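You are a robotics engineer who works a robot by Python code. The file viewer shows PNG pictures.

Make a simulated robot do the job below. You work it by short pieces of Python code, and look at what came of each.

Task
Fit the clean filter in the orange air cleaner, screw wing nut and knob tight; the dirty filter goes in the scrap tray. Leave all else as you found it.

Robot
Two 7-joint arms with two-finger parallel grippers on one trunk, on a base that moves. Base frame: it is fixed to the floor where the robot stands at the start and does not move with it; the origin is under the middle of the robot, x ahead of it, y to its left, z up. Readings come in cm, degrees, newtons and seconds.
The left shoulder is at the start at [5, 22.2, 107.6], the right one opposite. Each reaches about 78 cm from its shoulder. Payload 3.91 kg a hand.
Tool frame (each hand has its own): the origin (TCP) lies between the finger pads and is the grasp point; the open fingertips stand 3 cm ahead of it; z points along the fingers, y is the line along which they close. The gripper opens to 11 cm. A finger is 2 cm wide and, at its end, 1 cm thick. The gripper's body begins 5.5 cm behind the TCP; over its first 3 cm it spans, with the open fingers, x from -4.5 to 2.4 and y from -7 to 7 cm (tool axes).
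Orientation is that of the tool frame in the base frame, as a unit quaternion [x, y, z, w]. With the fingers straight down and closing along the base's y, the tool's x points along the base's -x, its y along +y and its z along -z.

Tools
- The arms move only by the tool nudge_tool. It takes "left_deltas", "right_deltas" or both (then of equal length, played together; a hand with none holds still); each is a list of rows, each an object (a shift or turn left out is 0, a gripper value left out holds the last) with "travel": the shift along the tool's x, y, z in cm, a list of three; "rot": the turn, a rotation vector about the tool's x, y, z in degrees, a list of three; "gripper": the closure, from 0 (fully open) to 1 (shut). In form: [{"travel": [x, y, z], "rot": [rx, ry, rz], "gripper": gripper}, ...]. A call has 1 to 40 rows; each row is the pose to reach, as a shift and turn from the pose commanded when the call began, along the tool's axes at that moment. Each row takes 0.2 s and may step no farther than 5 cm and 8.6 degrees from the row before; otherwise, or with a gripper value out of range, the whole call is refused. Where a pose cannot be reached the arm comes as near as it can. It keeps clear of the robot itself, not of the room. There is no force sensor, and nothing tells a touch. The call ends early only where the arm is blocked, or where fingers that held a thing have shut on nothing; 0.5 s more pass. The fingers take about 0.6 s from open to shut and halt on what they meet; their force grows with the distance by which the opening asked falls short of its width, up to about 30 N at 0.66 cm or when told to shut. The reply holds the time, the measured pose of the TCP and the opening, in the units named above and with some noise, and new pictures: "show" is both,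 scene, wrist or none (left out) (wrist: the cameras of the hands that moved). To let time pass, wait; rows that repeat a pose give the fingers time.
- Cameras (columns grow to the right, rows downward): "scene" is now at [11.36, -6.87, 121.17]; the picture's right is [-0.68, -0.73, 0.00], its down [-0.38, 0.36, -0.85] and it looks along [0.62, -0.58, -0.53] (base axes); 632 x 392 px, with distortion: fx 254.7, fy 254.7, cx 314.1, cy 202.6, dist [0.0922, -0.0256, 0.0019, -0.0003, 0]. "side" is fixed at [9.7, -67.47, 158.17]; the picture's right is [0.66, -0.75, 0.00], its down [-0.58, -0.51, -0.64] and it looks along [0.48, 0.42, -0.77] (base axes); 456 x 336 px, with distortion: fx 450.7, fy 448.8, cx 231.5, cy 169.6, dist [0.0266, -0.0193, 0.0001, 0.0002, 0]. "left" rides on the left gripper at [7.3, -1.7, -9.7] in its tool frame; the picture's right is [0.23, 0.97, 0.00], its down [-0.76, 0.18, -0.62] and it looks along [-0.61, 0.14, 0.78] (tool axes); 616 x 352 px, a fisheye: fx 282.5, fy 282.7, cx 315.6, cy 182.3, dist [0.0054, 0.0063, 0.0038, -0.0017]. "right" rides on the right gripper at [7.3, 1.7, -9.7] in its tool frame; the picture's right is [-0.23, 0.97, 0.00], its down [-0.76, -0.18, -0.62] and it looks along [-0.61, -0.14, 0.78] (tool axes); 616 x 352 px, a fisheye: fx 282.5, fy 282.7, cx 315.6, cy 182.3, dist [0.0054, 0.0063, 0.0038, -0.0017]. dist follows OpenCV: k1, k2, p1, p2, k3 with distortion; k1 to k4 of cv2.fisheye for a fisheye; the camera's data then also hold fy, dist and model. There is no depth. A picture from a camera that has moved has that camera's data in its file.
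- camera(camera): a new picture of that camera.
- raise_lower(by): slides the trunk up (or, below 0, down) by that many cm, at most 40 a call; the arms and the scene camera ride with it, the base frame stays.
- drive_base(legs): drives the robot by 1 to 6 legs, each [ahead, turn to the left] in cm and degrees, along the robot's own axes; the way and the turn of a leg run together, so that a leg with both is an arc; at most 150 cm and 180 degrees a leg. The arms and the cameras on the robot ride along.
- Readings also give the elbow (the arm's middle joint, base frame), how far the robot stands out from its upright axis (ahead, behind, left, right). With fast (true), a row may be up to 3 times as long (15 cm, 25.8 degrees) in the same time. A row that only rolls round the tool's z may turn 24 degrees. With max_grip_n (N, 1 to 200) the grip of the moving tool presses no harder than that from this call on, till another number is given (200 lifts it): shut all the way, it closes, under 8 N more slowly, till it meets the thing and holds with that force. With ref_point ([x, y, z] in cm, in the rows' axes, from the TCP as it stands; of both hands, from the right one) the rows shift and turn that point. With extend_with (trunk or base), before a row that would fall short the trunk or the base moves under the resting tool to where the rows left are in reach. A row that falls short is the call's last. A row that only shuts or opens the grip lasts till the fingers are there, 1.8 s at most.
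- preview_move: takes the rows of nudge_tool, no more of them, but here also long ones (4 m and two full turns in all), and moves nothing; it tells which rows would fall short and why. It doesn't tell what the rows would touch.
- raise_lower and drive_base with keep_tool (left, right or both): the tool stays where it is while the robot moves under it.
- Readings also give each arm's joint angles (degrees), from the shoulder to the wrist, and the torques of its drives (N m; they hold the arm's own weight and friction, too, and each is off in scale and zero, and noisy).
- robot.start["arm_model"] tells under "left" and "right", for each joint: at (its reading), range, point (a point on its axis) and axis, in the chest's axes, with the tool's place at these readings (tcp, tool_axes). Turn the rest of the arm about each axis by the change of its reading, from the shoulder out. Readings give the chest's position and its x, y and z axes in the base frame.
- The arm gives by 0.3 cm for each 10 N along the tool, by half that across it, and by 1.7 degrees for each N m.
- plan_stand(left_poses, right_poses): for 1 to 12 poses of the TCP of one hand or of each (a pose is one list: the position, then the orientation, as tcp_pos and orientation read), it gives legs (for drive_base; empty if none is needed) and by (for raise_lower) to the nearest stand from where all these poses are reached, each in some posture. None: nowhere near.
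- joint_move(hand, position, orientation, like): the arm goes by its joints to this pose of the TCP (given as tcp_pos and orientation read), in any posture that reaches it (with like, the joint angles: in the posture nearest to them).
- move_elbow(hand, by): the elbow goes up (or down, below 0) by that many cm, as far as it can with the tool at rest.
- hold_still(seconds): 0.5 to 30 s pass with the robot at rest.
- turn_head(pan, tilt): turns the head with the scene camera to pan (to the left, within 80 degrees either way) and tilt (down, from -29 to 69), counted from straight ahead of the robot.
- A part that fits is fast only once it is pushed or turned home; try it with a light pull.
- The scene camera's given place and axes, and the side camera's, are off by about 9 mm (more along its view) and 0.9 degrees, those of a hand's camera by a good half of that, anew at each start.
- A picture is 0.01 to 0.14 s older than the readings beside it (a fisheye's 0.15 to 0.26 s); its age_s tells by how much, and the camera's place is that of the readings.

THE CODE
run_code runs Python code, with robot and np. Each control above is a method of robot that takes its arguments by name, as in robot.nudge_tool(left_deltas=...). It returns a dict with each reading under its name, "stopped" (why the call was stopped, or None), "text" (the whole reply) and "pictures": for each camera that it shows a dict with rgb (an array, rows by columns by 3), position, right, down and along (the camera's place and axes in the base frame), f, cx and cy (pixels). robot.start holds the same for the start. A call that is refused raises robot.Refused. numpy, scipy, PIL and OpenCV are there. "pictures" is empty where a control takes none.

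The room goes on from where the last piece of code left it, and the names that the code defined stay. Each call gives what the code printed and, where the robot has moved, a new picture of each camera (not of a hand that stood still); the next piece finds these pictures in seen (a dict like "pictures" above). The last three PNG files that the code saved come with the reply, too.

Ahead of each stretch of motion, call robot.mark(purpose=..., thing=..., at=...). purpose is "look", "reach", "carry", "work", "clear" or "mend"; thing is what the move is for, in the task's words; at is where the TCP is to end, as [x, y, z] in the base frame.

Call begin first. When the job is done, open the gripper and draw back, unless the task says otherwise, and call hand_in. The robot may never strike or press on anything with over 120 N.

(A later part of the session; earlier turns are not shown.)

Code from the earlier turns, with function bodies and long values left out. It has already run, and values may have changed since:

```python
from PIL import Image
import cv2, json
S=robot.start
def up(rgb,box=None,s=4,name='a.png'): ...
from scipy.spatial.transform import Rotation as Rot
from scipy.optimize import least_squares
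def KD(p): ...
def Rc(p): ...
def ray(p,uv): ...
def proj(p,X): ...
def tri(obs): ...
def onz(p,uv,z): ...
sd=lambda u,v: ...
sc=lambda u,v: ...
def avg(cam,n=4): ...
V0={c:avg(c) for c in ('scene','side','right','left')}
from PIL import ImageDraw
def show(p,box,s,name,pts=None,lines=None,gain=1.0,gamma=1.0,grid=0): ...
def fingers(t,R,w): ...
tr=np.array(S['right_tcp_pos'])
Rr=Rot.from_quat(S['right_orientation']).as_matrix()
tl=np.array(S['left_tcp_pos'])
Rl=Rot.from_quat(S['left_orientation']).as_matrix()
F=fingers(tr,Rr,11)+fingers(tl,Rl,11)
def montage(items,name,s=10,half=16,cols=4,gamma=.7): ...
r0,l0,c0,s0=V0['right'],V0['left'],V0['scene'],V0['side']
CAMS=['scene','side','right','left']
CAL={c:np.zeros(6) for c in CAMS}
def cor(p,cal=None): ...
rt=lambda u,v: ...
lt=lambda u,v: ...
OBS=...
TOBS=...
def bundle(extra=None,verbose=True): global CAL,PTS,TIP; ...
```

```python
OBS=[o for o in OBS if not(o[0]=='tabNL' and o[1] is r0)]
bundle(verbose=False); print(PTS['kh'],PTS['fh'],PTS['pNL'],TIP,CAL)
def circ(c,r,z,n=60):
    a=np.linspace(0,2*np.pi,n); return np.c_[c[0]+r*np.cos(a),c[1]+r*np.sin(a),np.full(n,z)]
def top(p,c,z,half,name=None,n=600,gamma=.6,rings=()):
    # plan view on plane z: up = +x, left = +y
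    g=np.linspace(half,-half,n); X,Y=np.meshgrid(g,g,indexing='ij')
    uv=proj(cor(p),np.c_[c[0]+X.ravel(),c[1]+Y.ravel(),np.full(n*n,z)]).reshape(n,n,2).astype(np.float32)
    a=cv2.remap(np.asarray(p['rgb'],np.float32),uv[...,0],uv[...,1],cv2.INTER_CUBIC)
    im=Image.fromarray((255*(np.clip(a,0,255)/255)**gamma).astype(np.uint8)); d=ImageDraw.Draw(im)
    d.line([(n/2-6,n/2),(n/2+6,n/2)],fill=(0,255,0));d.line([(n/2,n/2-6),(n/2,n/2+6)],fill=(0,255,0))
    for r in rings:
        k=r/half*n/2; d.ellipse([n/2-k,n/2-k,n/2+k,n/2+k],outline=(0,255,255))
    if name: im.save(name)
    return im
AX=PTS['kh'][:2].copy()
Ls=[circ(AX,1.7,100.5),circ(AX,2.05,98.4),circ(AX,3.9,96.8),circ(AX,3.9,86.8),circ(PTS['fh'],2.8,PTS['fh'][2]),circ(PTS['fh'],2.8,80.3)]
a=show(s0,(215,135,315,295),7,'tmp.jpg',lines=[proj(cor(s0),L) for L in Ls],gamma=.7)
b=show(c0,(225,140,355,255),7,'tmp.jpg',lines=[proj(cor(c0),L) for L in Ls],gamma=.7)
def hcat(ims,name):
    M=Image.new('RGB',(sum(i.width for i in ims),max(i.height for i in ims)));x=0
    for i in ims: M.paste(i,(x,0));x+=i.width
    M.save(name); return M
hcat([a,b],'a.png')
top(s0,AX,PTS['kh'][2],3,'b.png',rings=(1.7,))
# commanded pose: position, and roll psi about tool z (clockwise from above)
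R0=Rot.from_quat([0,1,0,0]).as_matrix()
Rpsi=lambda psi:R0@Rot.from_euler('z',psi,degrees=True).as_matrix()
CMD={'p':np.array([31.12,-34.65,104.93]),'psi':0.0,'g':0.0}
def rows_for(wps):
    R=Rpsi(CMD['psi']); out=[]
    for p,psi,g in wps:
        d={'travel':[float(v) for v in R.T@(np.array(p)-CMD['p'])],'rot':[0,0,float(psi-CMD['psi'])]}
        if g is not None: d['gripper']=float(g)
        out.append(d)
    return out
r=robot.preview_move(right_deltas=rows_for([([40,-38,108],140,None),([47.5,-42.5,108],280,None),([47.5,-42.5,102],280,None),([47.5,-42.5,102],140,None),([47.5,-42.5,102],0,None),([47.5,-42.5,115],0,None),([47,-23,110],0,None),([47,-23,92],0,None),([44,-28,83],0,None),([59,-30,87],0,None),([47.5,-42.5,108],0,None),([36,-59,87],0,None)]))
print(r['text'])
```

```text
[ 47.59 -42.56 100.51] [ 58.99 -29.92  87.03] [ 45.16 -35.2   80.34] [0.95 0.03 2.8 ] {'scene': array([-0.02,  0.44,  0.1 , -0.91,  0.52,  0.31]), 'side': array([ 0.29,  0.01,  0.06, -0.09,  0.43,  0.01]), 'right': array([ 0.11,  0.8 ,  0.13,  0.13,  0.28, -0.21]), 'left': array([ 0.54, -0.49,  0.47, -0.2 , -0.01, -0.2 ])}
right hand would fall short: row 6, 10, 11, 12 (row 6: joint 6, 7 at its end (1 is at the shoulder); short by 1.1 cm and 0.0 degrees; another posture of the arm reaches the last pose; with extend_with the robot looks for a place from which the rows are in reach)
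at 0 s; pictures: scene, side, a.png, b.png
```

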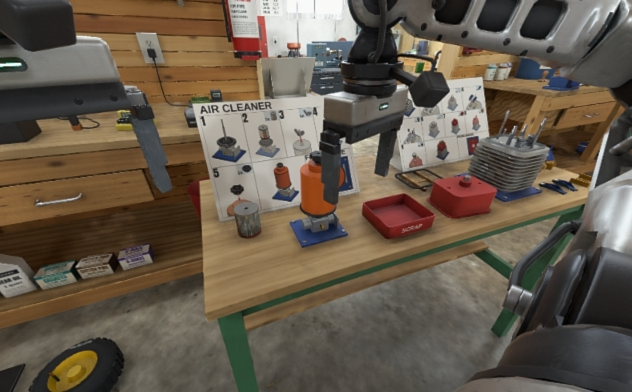

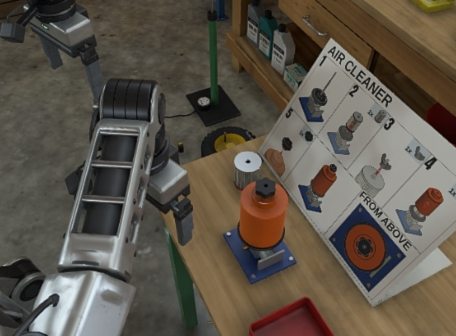

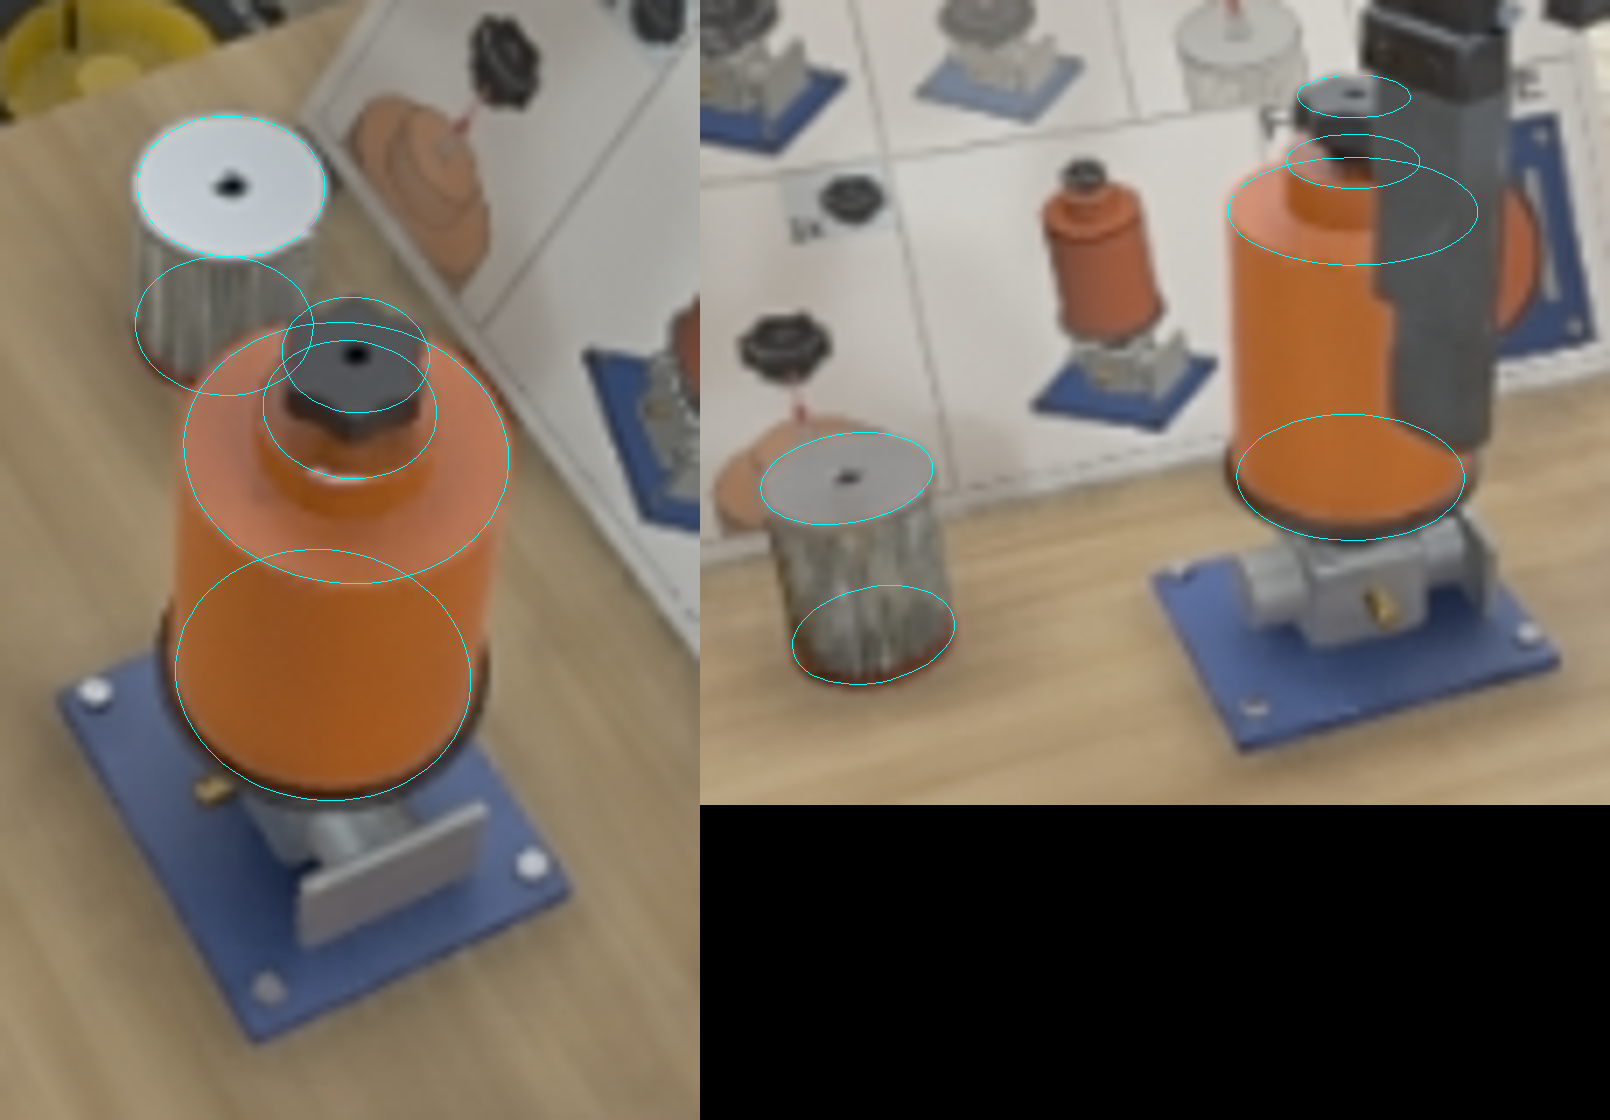

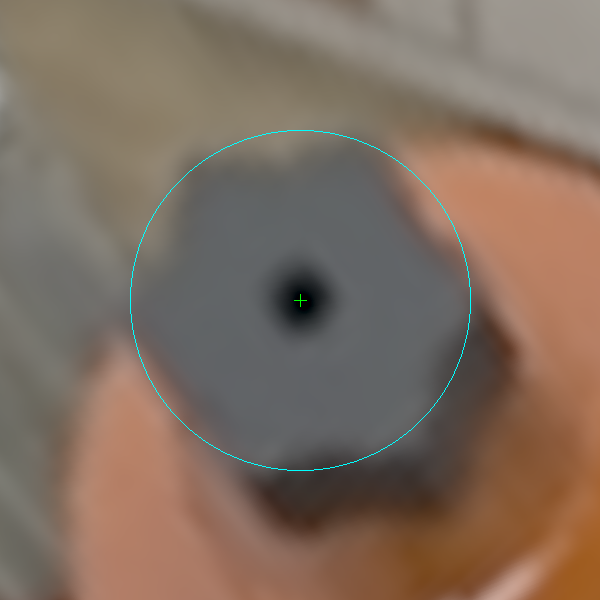

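```python
AM=S['arm_model']['right']
def fk(q):
    pts=np.array(AM['point'],float);ax=np.array(AM['axis'],float);ax/=np.linalg.norm(ax,axis=1)[:,None]
    R=np.eye(3);t=np.zeros(3);J=[]
    for i in range(7):
        J.append((R@pts[i]+t,R@ax[i]))
        Ri=Rot.from_rotvec(ax[i]*np.radians(q[i]-AM['at'][i])).as_matrix()
        t=t+R@(pts[i]-Ri@pts[i]);R=R@Ri
    return R@np.array(AM['tcp'])+t,R@np.array(AM['tool_axes']).T,J
def ik(p,psi,chest,q0):
    def res(q):
        t,R,J=fk(q); return np.r_[(t+chest-p)*10,np.degrees(Rot.from_matrix(R.T@Rpsi(psi)).as_rotvec())*5,(q-q0)[:6]*.01]
    s=least_squares(res,q0); return s.x,fk(s.x)[2][3][0]+chest
for dz in (0,6,10):
    q=np.array(AM['at']);print('dz',dz)
    for p in ([47.5,-42.5,108],[47.5,-42.5,102],[47.5,-42.5,113],[47.5,-42.5,96],[47,-23,92],[44,-28,83],[59,-30,87],[36,-59,87]):
        q,e=ik(np.array(p),24,np.array([0,0,107.6+dz]),q); print(p,np.round(q),np.round(e))
for psi in (24,):
  r=robot.preview_move(right_deltas=rows_for([([40,-38,108],160,None),([47.5,-42.5,108],324,None),([47.5,-42.5,102],324,None),([47.5,-42.5,102],170,None),([47.5,-42.5,102],psi,None),([47.5,-42.5,113],psi,None),([47,-23,110],psi,None),([47,-23,92],psi,None),([44,-28,83],psi,None),([59,-30,87],psi,None),([47.5,-42.5,108],psi,None),([36,-59,87],psi,None)]))
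  print(r['text'])
```

```text
dz 0
[47.5, -42.5, 108] [ -36.  134.   33.   67.  -54.   94. -152.] [ 19. -43. 124.]
[47.5, -42.5, 102] [ -39.  130.   32.   75.  -57.   86. -149.] [ 19. -44. 122.]
[47.5, -42.5, 113] [ -35.  138.   35.   59.  -52.  101. -155.] [ 19. -41. 125.]
[47.5, -42.5, 96] [ -44.  127.   31.   79.  -60.   78. -147.] [ 19. -45. 120.]
[47, -23, 92] [ -52.  143.   41.   96.  -60.   66. -116.] [ 25. -39. 122.]
[44, -28, 83] [ -58.  136.   33.  102.  -71.   55. -115.] [ 25. -42. 118.]
[59, -30, 87] [ -74.  153.   45.   51.  -53.   72. -144.] [ 32. -34. 114.]
[36, -59, 87] [ -59.   93.   54.   78.  -88.   86. -166.] [  8. -52. 108.]
dz 6
[47.5, -42.5, 108] [ -39.  130.   32.   75.  -57.   86. -149.] [ 19. -44. 128.]
[47.5, -42.5, 102] [ -43.  127.   30.   79.  -60.   78. -147.] [ 19. -45. 126.]
[47.5, -42.5, 113] [ -36.  133.   33.   69.  -55.   92. -151.] [ 19. -43. 130.]
[47.5, -42.5, 96] [ -50.  126.   30.   81.  -62.   70. -146.] [ 20. -46. 124.]
[47, -23, 92] [ -59.  144.   39.   96.  -65.   59. -114.] [ 27. -39. 125.]
[44, -28, 83] [ -67.  139.   32.   99.  -75.   47. -114.] [ 27. -41. 121.]
[59, -30, 87] [ -81.  154.   45.   48.  -55.   67. -144.] [ 32. -34. 116.]
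[36, -59, 87] [ -67.   95.   50.   76.  -84.   73. -167.] [  9. -52. 114.]
dz 10
[47.5, -42.5, 108] [ -42.  128.   31.   78.  -59.   80. -148.] [ 19. -45. 131.]
[47.5, -42.5, 102] [ -48.  127.   30.   81.  -61.   72. -146.] [ 20. -46. 129.]
[47.5, -42.5, 113] [ -38.  130.   32.   74.  -57.   87. -149.] [ 19. -44. 132.]
[47.5, -42.5, 96] [ -55.  127.   29.   81.  -63.   64. -146.] [ 21. -45. 127.]
[47, -23, 92] [ -64.  146.   38.   95.  -68.   54. -113.] [ 28. -38. 127.]
[44, -28, 83] [ -73.  141.   32.   95.  -77.   43. -113.] [ 28. -40. 123.]
[59, -30, 87] [ -87.  156.   46.   44.  -55.   64. -146.] [ 33. -33. 118.]
[36, -59, 87] [ -73.   98.   46.   73.  -79.   65. -168.] [ 11. -51. 118.]
right hand would fall short: row 10, 11 (row 10: joint 1, 2 at its end (1 is at the shoulder); short by 5.0 cm and 0.0 degrees; another posture of the arm reaches the last pose; with extend_with the robot looks for a place from which the rows are in reach)
at 0 s; pictures: scene, side
```

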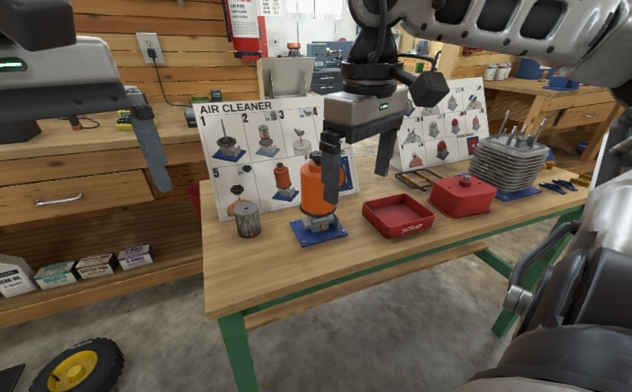

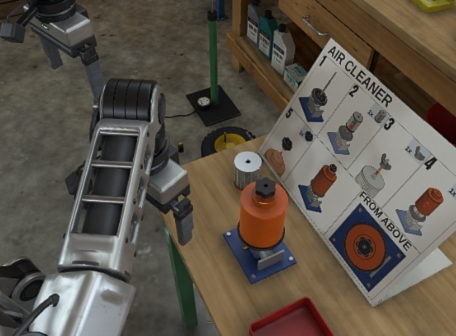

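```python
def pv(dx,dz,psi=24):
    W=[([43,-38,108],160),([47.5,-42.5,108],324),([47.5,-42.5,102],324),([47.5,-42.5,102],170),([47.5,-42.5,102],psi),([47.5,-42.5,106],psi),([44,-28,104],psi),([44,-28,83],psi),([44,-28,104],psi),([47.5,-42.5,104],psi),([47.5,-42.5,96],psi),([47.5,-42.5,114],psi),([49,-23,110],psi),([49,-23,92],psi),([49,-23,104],psi),([47.5,-42.5,104],170),([47.5,-42.5,96],324),([47.5,-42.5,96],170),([47.5,-42.5,96],psi),([47.5,-42.5,108],psi),([36,-59,104],psi+10),([36,-59,87],psi+10),([36,-59,106],psi+10),([59,-30,106],psi),([59,-30,87],psi),([59,-30,106],psi),([47.5,-42.5,108],psi)]
    out=[]
    for part in (W[:14],[W[0],W[1]]+W[16:]):
        r=robot.preview_move(right_deltas=rows_for([(np.array(p)-[dx,0,dz],a,None) for p,a in part])); out.append(r['text'][:170])
    print(dx,dz,out)
for dx,dz in((5,0),(7,0),(9,0),(7,4),(9,4),(9,7)):
    try: pv(dx,dz)
    except robot.Refused as e: print(e)
for dx,dz in((7,0),(9,0),(9,4)):
    q=np.array(AM['at']);print(dx,dz)
    for p in ([47.5,-42.5,108],[47.5,-42.5,102],[47.5,-42.5,113],[47.5,-42.5,96],[47,-23,92],[44,-28,83],[59,-30,87],[36,-59,87]):
        q,e=ik(np.array(p),24,np.array([dx,0,107.6+dz]),q); print(p,np.round(q),np.round(e))
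```

```text
5 0 ['every row is in reach', 'every row is in reach']
7 0 ['every row is in reach', 'every row is in reach']
9 0 ['every row is in reach', 'every row is in reach']
7 4 ['every row is in reach', 'right hand would fall short: row 9, 10 (row 9: joint 1, 6 at its end (1 is at the shoulder); short by 1.4 cm and 0.0 degrees; another posture of the arm reaches the last ']
9 4 ['every row is in reach', 'every row is in reach']
9 7 ['every row is in reach', 'every row is in reach']
7 0
[47.5, -42.5, 108] [ -20.  122.   29.   87.  -60.   97. -144.] [ 19. -47. 123.]
[47.5, -42.5, 102] [ -22.  118.   26.   94.  -65.   90. -141.] [ 19. -48. 120.]
[47.5, -42.5, 113] [ -19.  127.   31.   79.  -56.  102. -147.] [ 20. -45. 125.]
[47.5, -42.5, 96] [ -27.  114.   24.   98.  -69.   82. -139.] [ 20. -49. 118.]
[47, -23, 92] [ -45.  135.   39.  114.  -66.   65. -106.] [ 29. -42. 122.]
[44, -28, 83] [ -51.  127.   29.  119.  -82.   56. -105.] [ 28. -45. 118.]
[59, -30, 87] [ -63.  141.   41.   79.  -61.   65. -131.] [ 34. -40. 117.]
[36, -59, 87] [ -64.   77.   67.   91.  -95.   93. -167.] [  8. -52. 105.]
9 0
[47.5, -42.5, 108] [ -15.  119.   27.   92.  -62.   99. -142.] [ 20. -48. 122.]
[47.5, -42.5, 102] [ -17.  114.   24.   98.  -67.   92. -139.] [ 19. -49. 119.]
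[47.5, -42.5, 113] [ -14.  124.   30.   84.  -58.  104. -145.] [ 20. -46. 124.]
[47.5, -42.5, 96] [ -22.  110.   22.  102.  -72.   85. -137.] [ 20. -50. 117.]
[47, -23, 92] [ -43.  133.   39.  119.  -68.   66. -103.] [ 30. -43. 122.]
[44, -28, 83] [ -49.  124.   27.  124.  -85.   57. -102.] [ 28. -46. 118.]
[59, -30, 87] [ -61.  139.   40.   86.  -64.   65. -128.] [ 35. -41. 118.]
[36, -59, 87] [ -66.   74.   70.   94.  -96.   94. -168.] [  8. -51. 104.]
9 4
[47.5, -42.5, 108] [ -16.  115.   25.   96.  -65.   94. -140.] [ 19. -49. 124.]
[47.5, -42.5, 102] [ -20.  111.   22.  101.  -71.   87. -138.] [ 20. -50. 122.]
[47.5, -42.5, 113] [ -15.  120.   28.   90.  -61.  100. -142.] [ 20. -48. 126.]
[47.5, -42.5, 96] [ -26.  108.   20.  104.  -75.   79. -136.] [ 20. -50. 120.]
[47, -23, 92] [ -48.  134.   37.  119.  -73.   60. -100.] [ 31. -43. 125.]
[44, -28, 83] [-56. 126.  27. 122. -90.  51. -99.] [ 30. -46. 120.]
[59, -30, 87] [ -66.  139.   41.   85.  -66.   61. -127.] [ 36. -41. 119.]
[36, -59, 87] [ -72.   74.   67.   93.  -95.   85. -167.] [  8. -51. 109.]
at 0 s; pictures: scene, side
```

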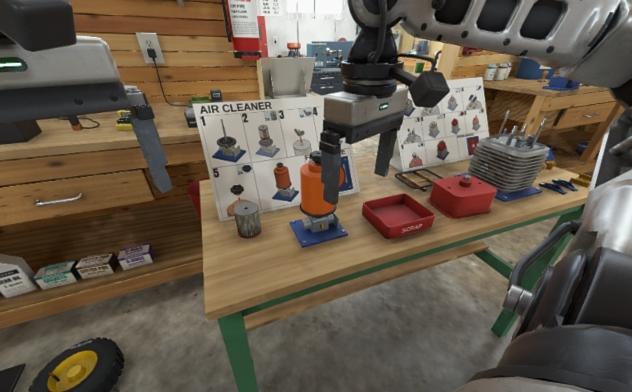

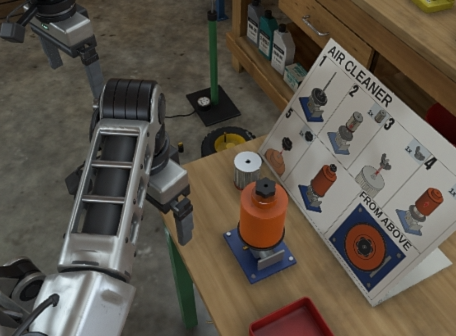

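```python
LOG=[]
def rep(r):
    LOG.append({k:v for k,v in r.items() if k!='pictures'})
    R=Rot.from_quat(r['right_orientation']).as_matrix(); M=R0.T@R
    psi=np.degrees(np.arctan2(M[1,0]-M[0,1],M[0,0]+M[1,1])); psi+=360*np.round((CMD['psi']-psi)/360)
    print('t',r['time_s'],'stop',r['stopped'],'tcp',r['right_tcp_pos'],'cmd',CMD['p'],'psi %.2f/%.1f'%(psi,CMD['psi']),'tilt',np.degrees(R[:2,2]),'w',r['right_grip_width'])
    print('   q',r['right_joint angles'],'tau',r['right_joint torques'],'chest',r['chest position'])
    return r
robot.mark(purpose='reach',thing='knob',at=[47.6,-42.55,101.8])
r=rep(robot.drive_base(legs=[[8,0]]))
print(r['text'])
```

```text
t 1.3 stop None tcp [39.22, -34.71, 104.9] cmd [ 31.12 -34.65 104.93] psi 0.11/0.0 tilt [-0.11  0.11] w 11.02
   q [-3.6, 108.7, 27.5, 119.0, -61.9, 100.2, -143.2] tau [4.69, 7.5, 4.74, -2.19, -0.01, 0.04, -0.02] chest [8.15, 0.03, 107.65]
time_s: 1.3
left_tcp_pos: [48.08, -5.83, 109.83]
left_orientation: [0.001, 1.0, 0.0, 0.0]
left_grip_width: 10.98
left_joint angles: [115.0, 0.6, -80.9, 72.4, -68.2, 105.5, -103.1]
left_joint torques: [12.54, 2.85, 6.0, -2.36, -0.14, 0.11, 0.07]
left_elbow: [39.88, 20.34, 120.5]
right_tcp_pos: [39.22, -34.71, 104.9]
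right_orientation: [0.001, 1.0, 0.001, -0.001]
right_grip_width: 11.02
right_joint angles: [-3.6, 108.7, 27.5, 119.0, -61.9, 100.2, -143.2]
right_joint torques: [4.69, 7.5, 4.74, -2.19, -0.01, 0.04, -0.02]
right_elbow: [15.38, -50.27, 118.08]
trunk travel left (down, up): [-31.8, 16.5]
robot x, y, heading: [8.16, -0.18, -0.1]
stands out: [44.5, 29.3, 29.3, 57.2]
chest position: [8.15, 0.03, 107.65]
chest axes: [[1.0, -0.0019, -0.0004], [0.0019, 1.0, 0.0], [0.0004, 0.0, 1.0]]
head pan, tilt: [-43.0, 31.7]
at 1 s; pictures: scene, right, left, side
```

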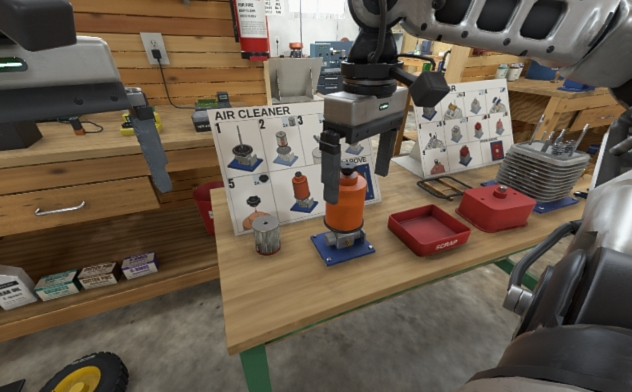

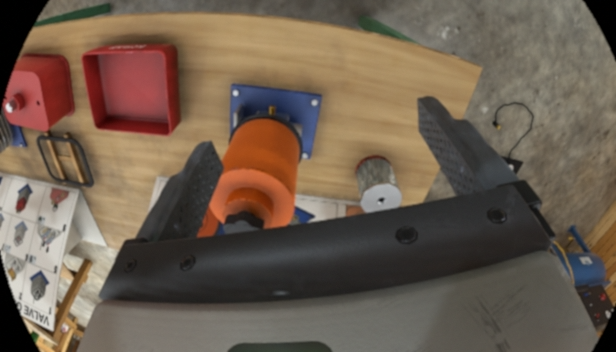

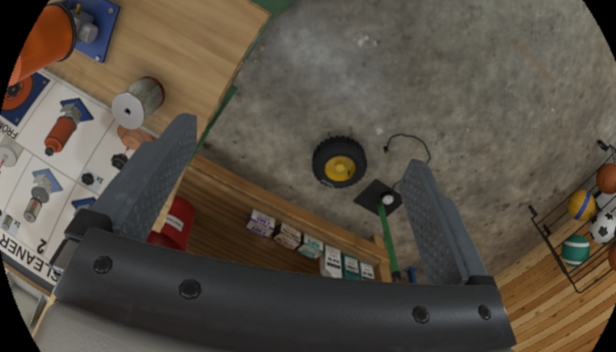

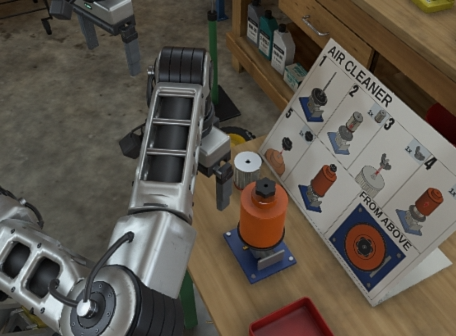

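```python
MNT={}
for h in ('right','left'):
    Ts=[];Rs=[]
    for rr in (S,):
        R=Rot.from_quat(rr[h+'_orientation']).as_matrix(); p=rr['pictures'][h]
        Ts.append(R.T@(p['position']-rr[h+'_tcp_pos'])); Rs.append(R.T@Rc(p))
    MNT[h]=(Ts[0],Rs[0]); print(h,np.round(Ts[0],3).tolist(),np.round(Rs[0].T,4).tolist())
for i in range(4):
    p=robot.camera(camera='right')['pictures']['right']; print(p['position'],np.round(p['along'],4).tolist())
def views(cams=('right','scene','side'),n=3):
    V={c:avg(c,n) for c in cams}
    for h in ('right','left'):
        if h in V:
            R=Rc(V[h])@MNT[h][1].T; U,_,Vt=np.linalg.svd(R); R=U@Vt; t=V[h]['position']-R@MNT[h][0]
        else: R=Rot.from_quat(LOG[-1][h+'_orientation']).as_matrix(); t=np.array(LOG[-1][h+'_tcp_pos'])
        for p in V.values(): p[h+'_t'],p[h+'_R'],p[h+'_w']=t,R,LOG[-1][h+'_grip_width']
    return V
V1=views(('right','scene','side','left'))
print(V1['right']['right_t'],Rot.from_matrix(R0.T@V1['right']['right_R']).as_rotvec(degrees=True))
def cand(lst,name='a.png',**k):
    it=[(p,proj(cor(p),PTS[n])) for n,p in lst]
    for (n,p),(_,uv) in zip(lst,it): print(n,p['cam'],np.round(uv,1))
    montage(it,name,**k)
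r1,l1,c1=V1['right'],V1['left'],V1['scene']
cand([('bNL',r1),('bNR',r1),('bFL',r1),('fh',r1),('pNL',r1),('pNR',r1),('fh',l1),('bNL',l1),('bFL',l1),('fh',c1),('kh',c1),('bNL',c1),('bNR',c1),('bFL',c1),('pNL',c1),('boTL',c1)])
```

```text
right [7.499, 1.749, -9.642] [[-0.2287, 0.9735, 0.0023], [-0.7601, -0.1772, -0.6253], [-0.6083, -0.1448, 0.7804]]
left [7.29, -1.62, -9.75] [[0.2278, 0.9737, 0.0004], [-0.7618, 0.1784, -0.6228], [-0.6065, 0.1416, 0.7824]]
[ 31.82 -33.07 114.51] [0.6064, -0.1422, -0.7824]
[ 31.82 -33.07 114.51] [0.6064, -0.1422, -0.7824]
[ 31.82 -33.07 114.51] [0.6064, -0.1422, -0.7824]
[ 31.82 -33.07 114.51] [0.6064, -0.1422, -0.7824]
[ 39.3  -34.79 104.84] [-0.25  0.12  0.08]
bNL right [313.7 101.3]
bNR right [234.1  91.9]
bFL right [304.8 154.7]
fh right [382.1 199.5]
pNL right [321.1  92.9]
pNR right [230.5  82.2]
fh left [128.6 110.9]
bNL left [110.8  10.2]
bFL left [97.9 57.4]
fh scene [264.9 222.5]
kh scene [347.  164.5]
bNL scene [328.8 258.3]
bNR scene [370.2 246.2]
bFL scene [314.5 235.1]
pNL scene [326.7 266.2]
boTL scene [206.6 109.3]
at 1 s; pictures: a.png
```

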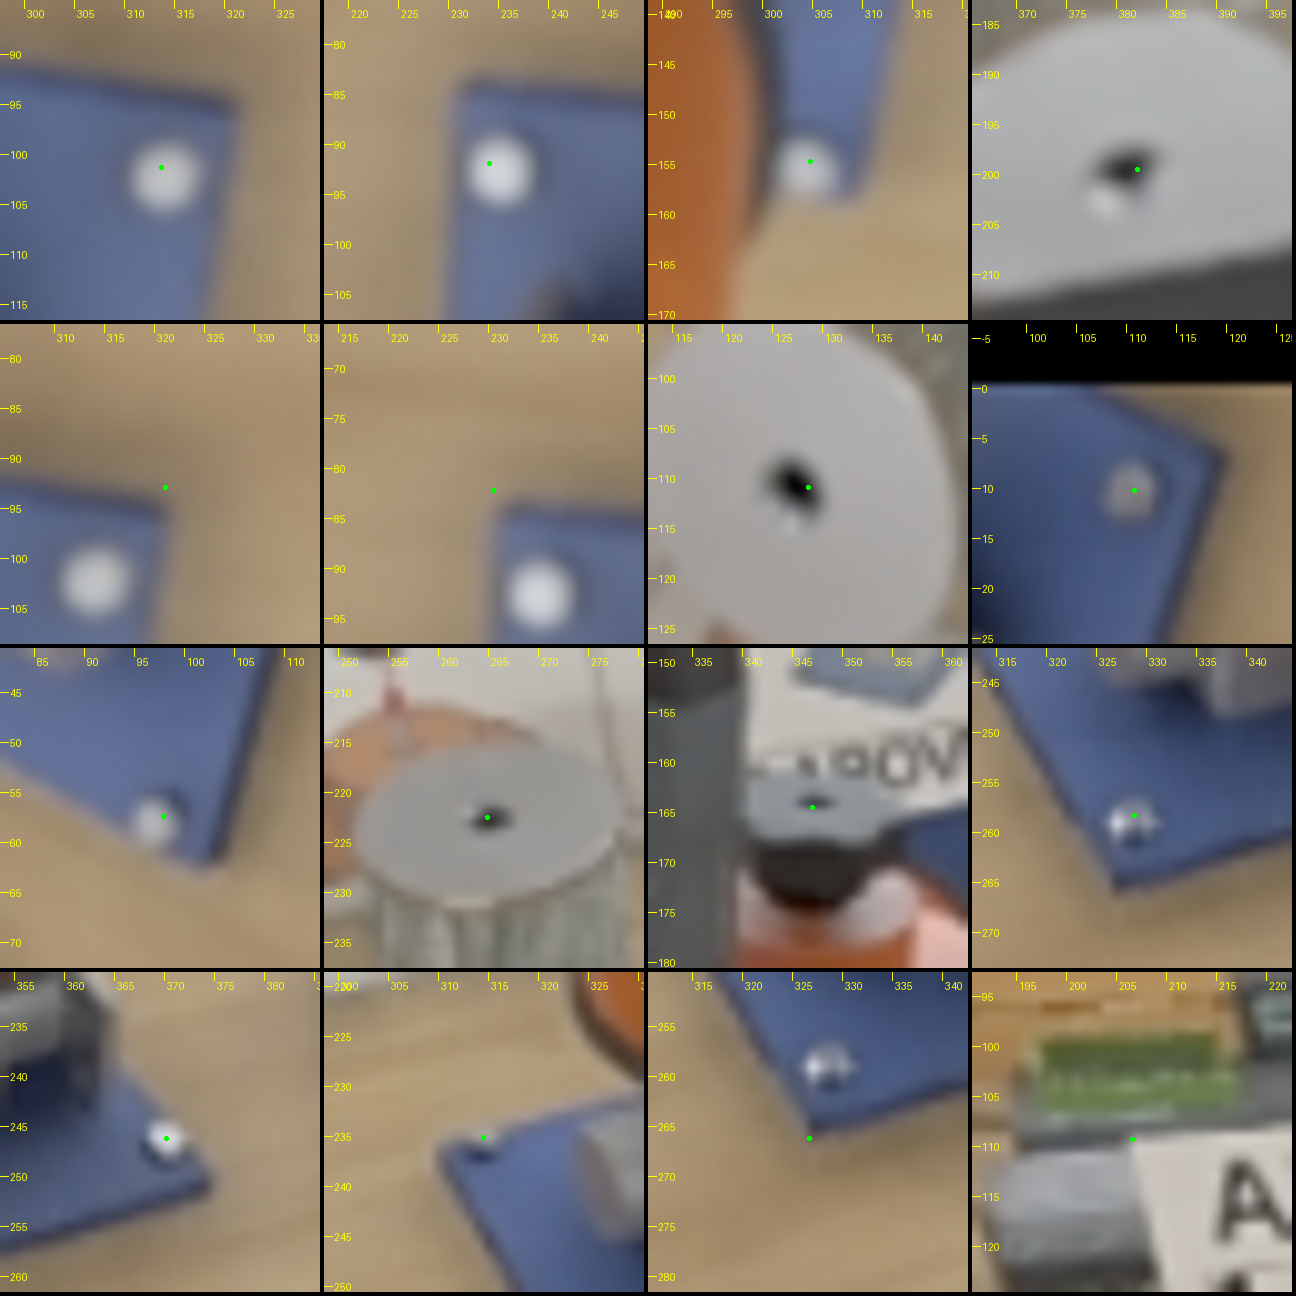

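```python
def orth(M): U,_,Vt=np.linalg.svd(M); return U@Vt
MNT={'right':(np.array([7.303,1.707,-9.7]),orth(np.array([[-0.2276,0.9737,0],[-0.7618,-0.1781,-0.6228],[-0.6065,-0.1418,0.7824]]).T)),
     'left':(np.array([7.303,-1.707,-9.7]),orth(np.array([[0.2276,0.9737,0],[-0.7618,0.1781,-0.6228],[-0.6065,0.1418,0.7824]]).T))}
def toolpose(p,h='right'):
    R=orth(Rc(p)@MNT[h][1].T); return p['position']-R@MNT[h][0],R
for V in (V0,V1):
    for h in ('right','left'):
        t,R=toolpose(V[h],h); print(h,t,Rot.from_matrix(R0.T@R).as_rotvec(degrees=True))
        for p in V.values(): p[h+'_t'],p[h+'_R']=t,R
OBS+=[('bNL',r1,(314.1,102.4),.5),('bNR',r1,(235,92.8),.5),('bFL',r1,(304.4,155.6),.7),('fh',r1,(380.8,199.6),.6),('pNL',r1,(321.7,94.3),.7),('pNR',r1,(230.8,83.1),.7),
('fh',l1,(127.1,111.1),.6),('bNL',l1,(110.3,10.4),.6),('bFL',l1,(97,58.2),.6),('fh',c1,(265,222.6),.4),('kh',c1,(347.1,164.1),.4),('bNL',c1,(328.6,258.2),.6),('bNR',c1,(370,245.9),.5),('bFL',c1,(314.5,235),.6),('pNL',c1,(326.6,265.9),.7),('boTL',c1,(206.5,109.3),.7)]
OBS=[o for o in OBS if not(o[0]=='tabNL' and o[1] is c0)]+[('tabNL',r1,(483,66),2)]
bundle()
CMD['p']=V1['right']['right_t'].copy(); CMD['psi']=float(Rot.from_matrix(R0.T@V1['right']['right_R']).as_rotvec(degrees=True)[2])
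G=lambda w:float(np.clip(1-w/11.,0,1))
def play(wps,quiet=False,**kw):
    r=robot.nudge_tool(right_deltas=rows_for(wps),**kw)
    if r['stopped'] is None:
        CMD['p']=np.array(wps[-1][0],float); CMD['psi']=float(wps[-1][1])
    else: print('STOPPED',r['text'])
    gs=[w[2] for w in wps if w[2] is not None]
    if gs: CMD['g']=gs[-1]
    if quiet: LOG.append({k:v for k,v in r.items() if k!='pictures'})
    else: rep(r)
    return r
def path(pts,psi=None,g=None,step=2.5,rstep=8.3,n=None,ease=True,smooth=0,start=None):
    p0,a0=start if start else (CMD['p'],CMD['psi'])
    Q=np.array([p0]+[np.array(p,float) for p in pts]); psi=a0 if psi is None else psi
    if smooth and len(Q)>2:
        N=[Q[0]]
        for a,b,c in zip(Q[:-2],Q[1:-1],Q[2:]):
            la,lc=np.linalg.norm(a-b),np.linalg.norm(c-b); k=min(smooth,la/2,lc/2)
            A=b+(a-b)*k/la;C=b+(c-b)*k/lc
            N+=[(1-t)**2*A+2*t*(1-t)*b+t*t*C for t in np.linspace(0,1,8)]
        Q=np.array(N+[Q[-1]])
    s=np.r_[0,np.cumsum(np.linalg.norm(np.diff(Q,axis=0),axis=1))]+np.arange(len(Q))*1e-9
    m=n or int(np.ceil(max(s[-1]/step,abs(psi-a0)/rstep,1)))
    wt=np.r_[.33,.67,np.ones(max(m-2,0)),.67,.33] if ease and m>1 else np.ones(m)
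    f=np.cumsum(wt)/wt.sum()
    return [(np.array([np.interp(k*s[-1],s,Q[:,i]) for i in range(3)]),a0+k*(psi-a0),g) for k in f]
def pose():
    p=robot.camera(camera='right')['pictures']['right']; t,R=toolpose(p); M=R0.T@R
    psi=np.degrees(np.arctan2(M[1,0]-M[0,1],M[0,0]+M[1,1])); psi+=360*np.round((CMD['psi']-psi)/360)
    print('   true',t,'err',t-CMD['p'],'psi err %.2f'%(psi-CMD['psi']),'tilt',np.degrees(R[:2,2]),'tip',t+R[:,2]*2.8)
    return t,R,psi
AX=PTS['kh'][:2].copy()
robot.mark(purpose='reach',thing='knob',at=[AX[0],AX[1],101.8])
r=play(path([[45.2,-40.3,106.5]],psi=144,g=G(7.5))); pose()
V2=views()
```

```text
right [ 30.99 -34.65 104.93] [ 0.05 -0.03  0.06]
left [ 39.92  -5.73 109.89] [ 0.02 -0.   -0.01]
right [ 39.12 -34.78 104.81] [-0.08 -0.02  0.14]
left [ 48.    -5.9  110.02] [ 0.06 -0.    0.24]
cost 19.362982095869356 tip [0.96 0.05 2.83]
scene [ 0.08  0.45 -0.05 -0.99  0.48  0.55]
side [ 0.31  0.15 -0.36 -0.05  0.49  0.06]
right [ 0.07  0.6   0.01 -0.03  0.25 -0.25]
left [ 0.58 -0.46  0.45 -0.23  0.12 -0.13]
bFL [ 53.35 -39.48  81.24] [0.15 0.12 0.28]
bFR [ 49.47 -48.95  81.24] [0.15 0.14 0.28]
bNL [ 45.73 -36.36  81.24] [0.12 0.1  0.28]
bNR [ 41.85 -45.84  81.24] [0.11 0.13 0.28]
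boBL [ 67.73 -26.23  80.07] [0.44 0.29 0.35]
boBR [ 51.89 -65.54  80.05] [0.27 0.26 0.35]
boTL [ 81.45 -32.04 106.51] [0.36 0.18 0.3 ]
fh [ 59.1  -30.05  86.85] [0.15 0.1  0.28]
kh [ 47.58 -42.73 100.45] [0.14 0.14 0.23]
pFL [ 54.45 -38.96  80.04] [0.23 0.21 0.29]
pNL [ 45.27 -35.25  80.04] [0.14 0.11 0.29]
pNR [ 40.76 -46.32  80.04] [0.13 0.14 0.29]
tabNL [ 44.76 -12.33  80.03] [0.22 0.2  0.34]
t 5.8 stop None tcp [45.19, -40.26, 106.6] cmd [ 45.2 -40.3 106.5] psi 144.25/144.0 tilt [-0.04 -0.25] w 7.48
   q [-5.2, 129.5, 8.8, 99.2, -51.0, 85.9, -23.2] tau [5.43, 7.68, 4.8, -3.41, -0.04, 0.06, -0.09] chest [8.16, 0.02, 107.65]
   true [ 45.14 -40.28 106.74] err [-0.06  0.02  0.24] psi err 0.12 tilt [-0.16 -0.3 ] tip [ 45.13 -40.29 103.94]
at 6 s; pictures: scene, right, side
```

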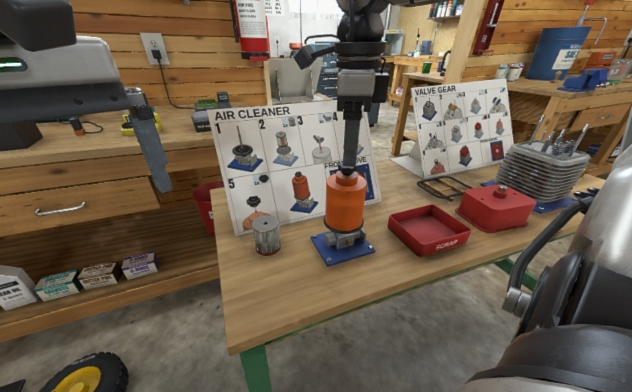

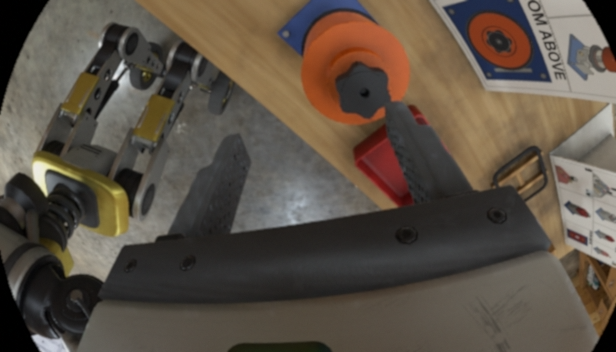

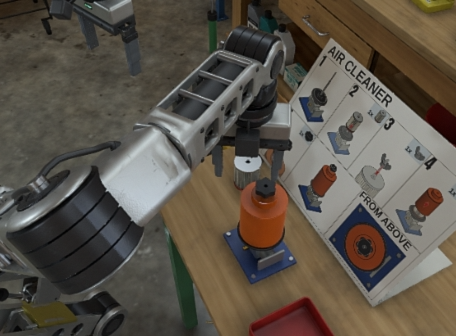

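```python
r=play(path([[AX[0],AX[1],104.6]],psi=324,g=G(5.0))); pose()
V3=views()
r2,r3=V2['right'],V3['right']
cand([('kh',r2),('bNL',r2),('boBR',r2),('kh',r3),('bNR',r3),('bFR',r3),('fh',r3),('pNR',r3)])
hcat([top(r2,AX,PTS['kh'][2],3,rings=(1.75,.3)),top(r3,AX,PTS['kh'][2],3,rings=(1.75,.3))],'b.png')
def tipuv(p,sx,sy,h='right'): return proj(cor(p),p[h+'_t']+p[h+'_R']@np.array([sx*TIP[0],sy*(p[h+'_w']/2+TIP[1]),TIP[2]]))
it=[(p,tipuv(p,sx,sy)) for p in (r3,V3['side'],V2['side']) for sx,sy in((1,-1),(-1,-1),(1,1),(-1,1))]
print([np.round(u,1) for _,u in it]); montage(it,'c.png')
```

```text
t 11.0 stop None tcp [47.46, -42.72, 104.65] cmd [ 47.58 -42.73 104.6 ] psi 324.00/324.0 tilt [0.18 0.18] w 5.0
   q [-10.7, 135.6, 1.8, 93.2, -45.0, 78.2, 147.5] tau [6.15, 8.0, 3.66, -3.92, 0.04, 0.02, 0.0] chest [8.16, 0.02, 107.64]
   true [ 47.56 -42.64 104.72] err [-0.03  0.09  0.12] psi err 0.00 tilt [0.08 0.08] tip [ 47.56 -42.64 101.92]
kh right [366.1  87.8]
bNL right [285.9  30.4]
boBR right [486.8  84.1]
kh right [311.7 120.5]
bNR right [307.9  -4.5]
bFR right [258.4  45.8]
fh right [369.1 183.9]
pNR right [308.  -14.6]
[array([261.1, 127.4]), array([272.2, 157.3]), array([359.1, 107.1]), array([364.2, 139.6]), array([281.2, 185.4]), array([281.4, 176.1]), array([249.1, 183.1]), array([249.9, 173.8]), array([221.3, 166.6]), array([220.1, 175.9]), array([269.2, 170. ]), array([268.7, 179.3])]
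at 11 s; pictures: scene, right, side, a.png, b.png, c.png
```

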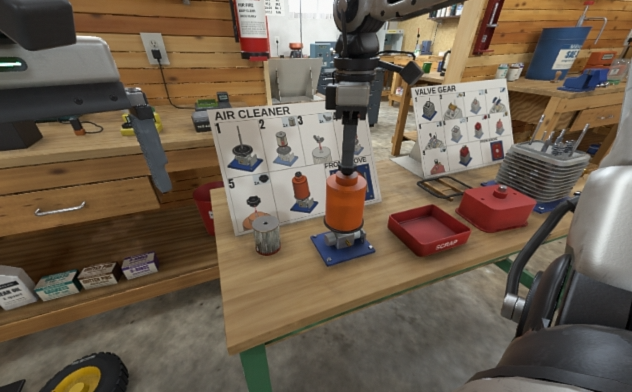

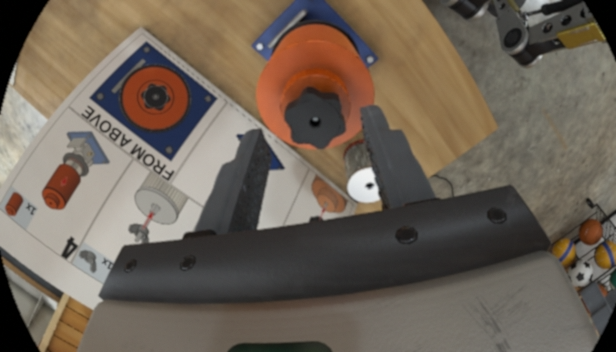

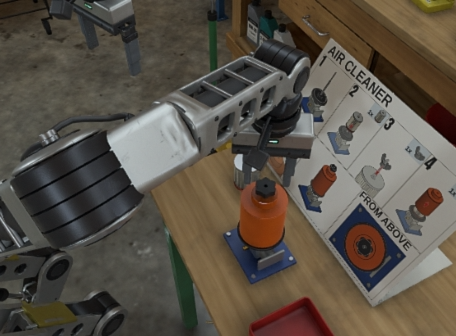

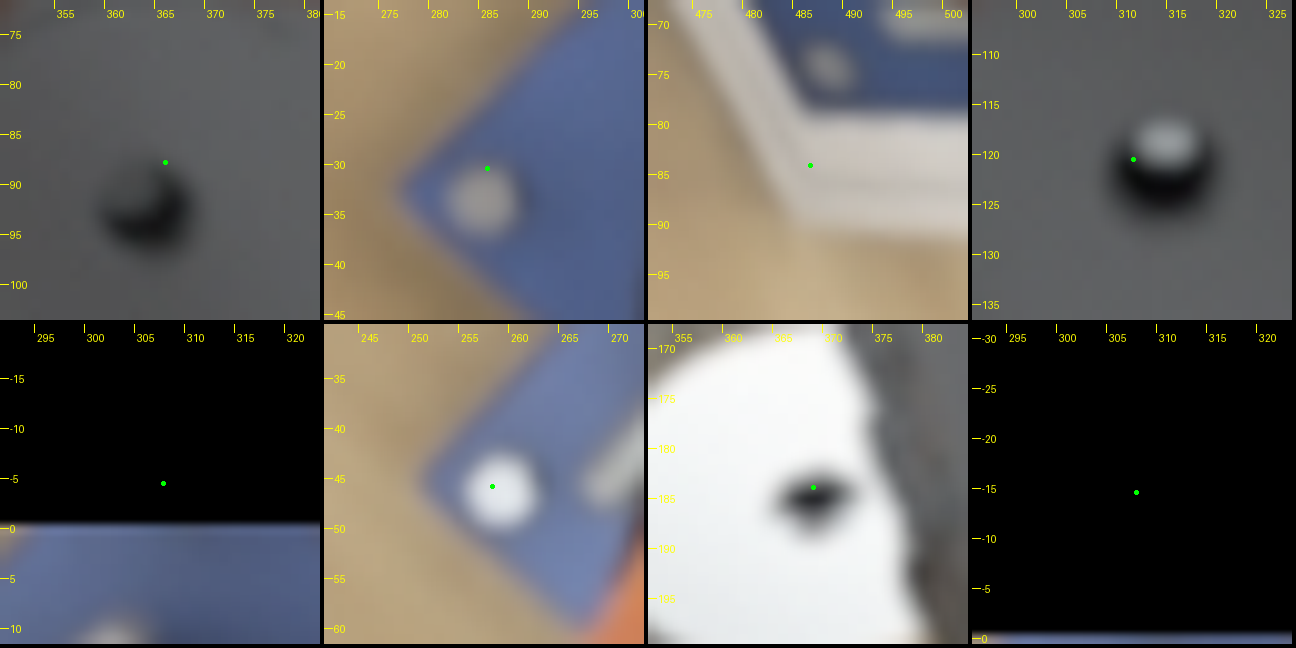

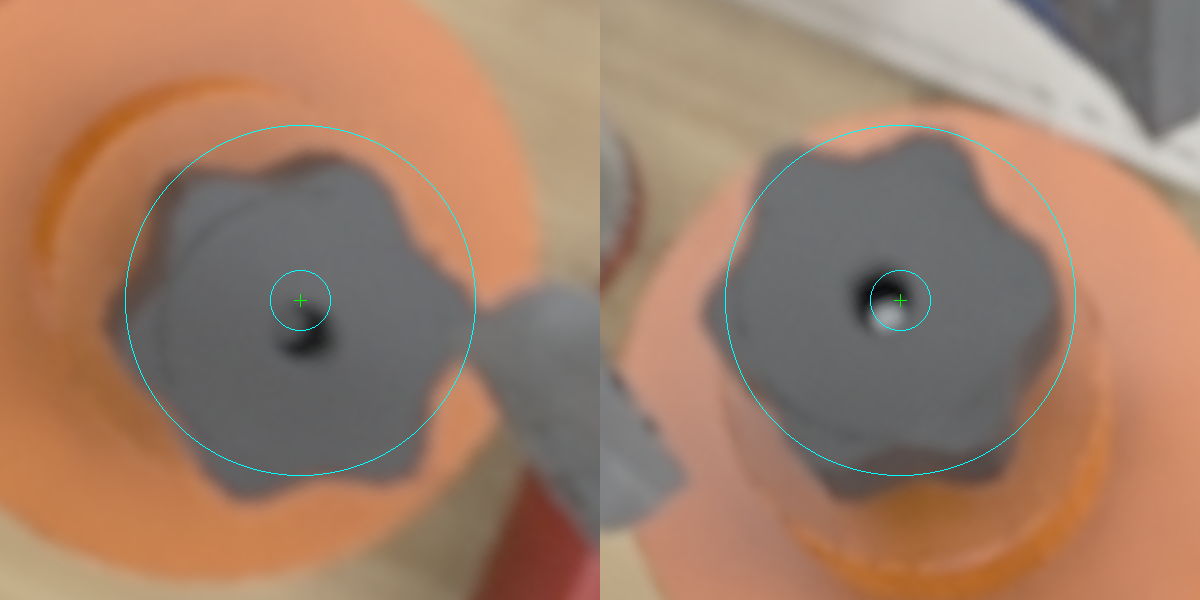

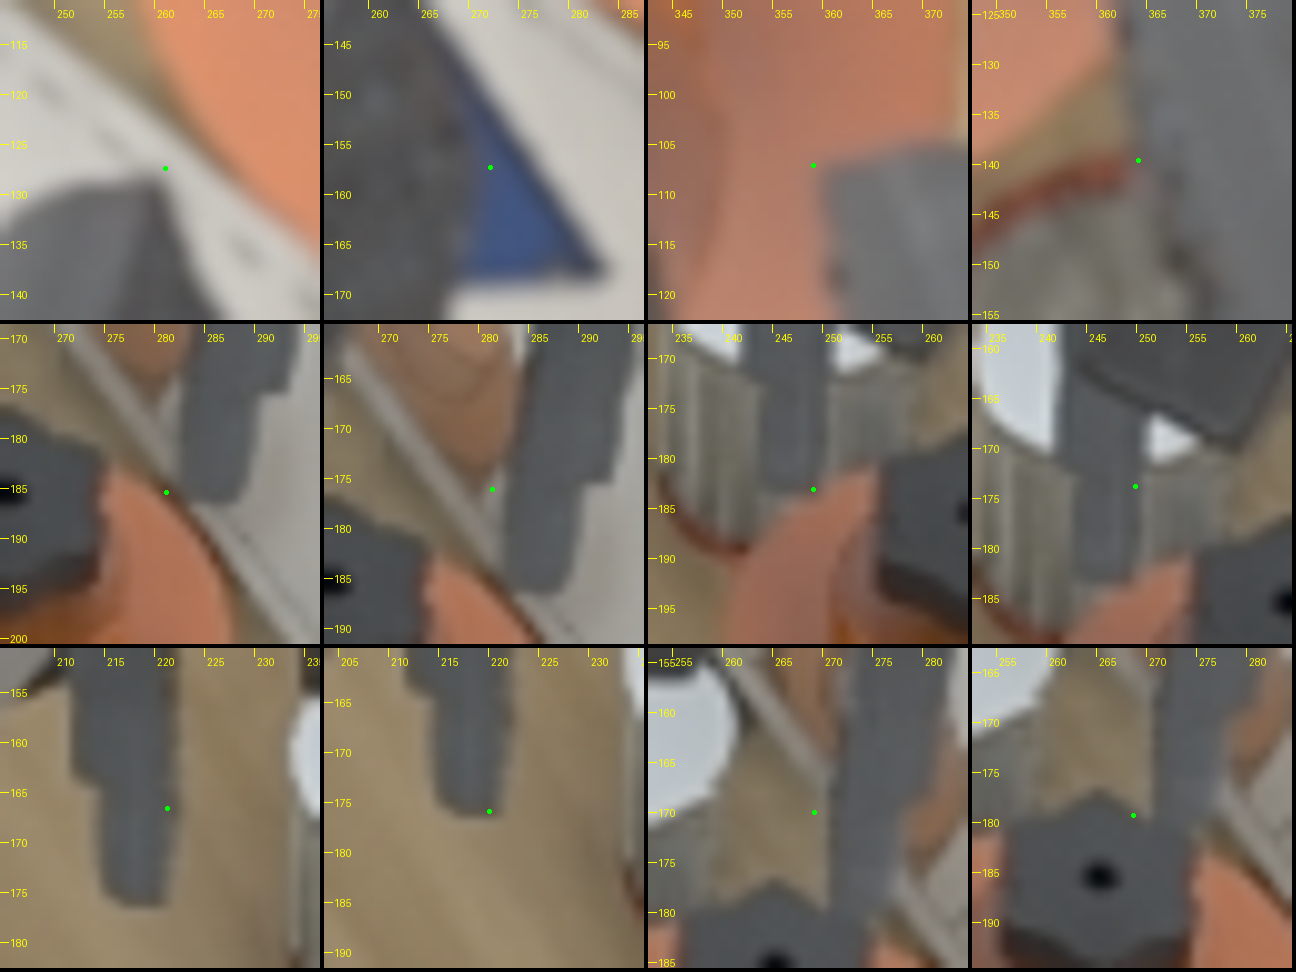

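```python
OBS+=[('kh',r2,(363.9,92.3),.4),('bNL',r2,(285.4,33.8),.6),('boBR',r2,(484.5,90.3),1.5),('kh',r3,(314.7,121.4),.4),('bFR',r3,(259.2,46.6),.6),('fh',r3,(369.3,185.2),.7)]
TOBS+=[('right',(1,-1),r3,(260.8,128),.6),('right',(1,1),r3,(359.3,107.3),.6),('right',(1,-1),V3['side'],(282.3,186.5),.6),('right',(1,1),V3['side'],(250.2,183.8),.7),('right',(-1,-1),V2['side'],(221.2,176.9),.6),('right',(-1,1),V2['side'],(270.3,180.6),.8)]
bundle(); AX=PTS['kh'][:2].copy()
print(np.mean([PTS[k] for k in('bNL','bNR','bFR','bFL')],0))
hcat([top(r2,AX,PTS['kh'][2],3,rings=(1.75,.3)),top(r3,AX,PTS['kh'][2],3,rings=(1.75,.3))],'a.png')
def elev(p,c,z0,z1,half,k=80,gamma=.6,gain=1):
    # view on the upright plane through c that faces the camera, with a cm scale
    q=cor(p); d=np.r_[c[:2]-q['position'][:2],0]; d/=np.linalg.norm(d); e=np.array([d[1],-d[0],0])
    W,H=int(2*half*k),int((z1-z0)*k); A,Z=np.meshgrid(np.linspace(-half,half,W),np.linspace(z1,z0,H))
    uv=proj(q,np.c_[c[0]+A.ravel()*e[0],c[1]+A.ravel()*e[1],Z.ravel()]).reshape(H,W,2).astype(np.float32)
    a=cv2.remap(np.asarray(p['rgb'],np.float32),uv[...,0],uv[...,1],cv2.INTER_CUBIC)
    im=Image.fromarray(np.clip(gain*255*(np.clip(a,0,255)/255)**gamma,0,255).astype(np.uint8)); D=ImageDraw.Draw(im)
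    for z in range(int(np.ceil(z0)),int(z1)+1):
        y=(z1-z)*k; D.line([(0,y),(12,y)],fill=(255,255,0)); D.text((14,y-5),str(z),fill=(255,255,0)); D.line([(W/2-3,y),(W/2+3,y)],fill=(0,255,0))
    for x in range(-int(half),int(half)+1): D.line([(W/2+x*k,0),(W/2+x*k,12)],fill=(255,255,0))
    return im
hcat([elev(c1,AX,94,104,4.5,60),elev(s0,AX,94,104,4.5,60),elev(V3['scene'],AX,94,104,4.5,60)],'b.png')
```

```text
cost 28.550770443210027 tip [0.97 0.1  2.91]
scene [-0.09  0.59 -0.21 -0.83  0.73  0.5 ]
side [-0.05 -0.24 -0.31 -0.3   0.64  0.11]
right [ 0.07  0.61 -0.11  0.15  0.26 -0.33]
left [ 0.6  -0.47  0.37 -0.11  0.07 -0.11]
bFL [ 53.16 -39.44  81.4 ] [0.06 0.06 0.24]
bFR [ 49.32 -48.89  81.4 ] [0.07 0.06 0.24]
bNL [ 45.51 -36.33  81.4 ] [0.05 0.04 0.24]
bNR [ 41.68 -45.78  81.4 ] [0.05 0.06 0.24]
boBL [ 67.47 -26.29  80.25] [0.4  0.28 0.32]
boBR [ 51.43 -65.47  80.36] [0.19 0.19 0.31]
boTL [ 81.22 -32.01 106.59] [0.3  0.15 0.27]
fh [ 58.95 -30.03  86.95] [0.09 0.06 0.24]
kh [ 47.41 -42.64 100.65] [0.02 0.02 0.2 ]
pFL [ 54.21 -38.91  80.23] [0.18 0.19 0.26]
pNL [ 45.05 -35.21  80.23] [0.08 0.07 0.25]
pNR [ 40.56 -46.25  80.23] [0.08 0.08 0.25]
tabNL [ 44.55 -12.35  80.21] [0.2  0.19 0.31]
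('boBR', 'right', array([ 0.93, -2.02]))
('right(1, 1)', 'right', array([-0.39,  1.09]))
[ 47.42 -42.61  81.4 ]
at 11 s; pictures: a.png, b.png
```

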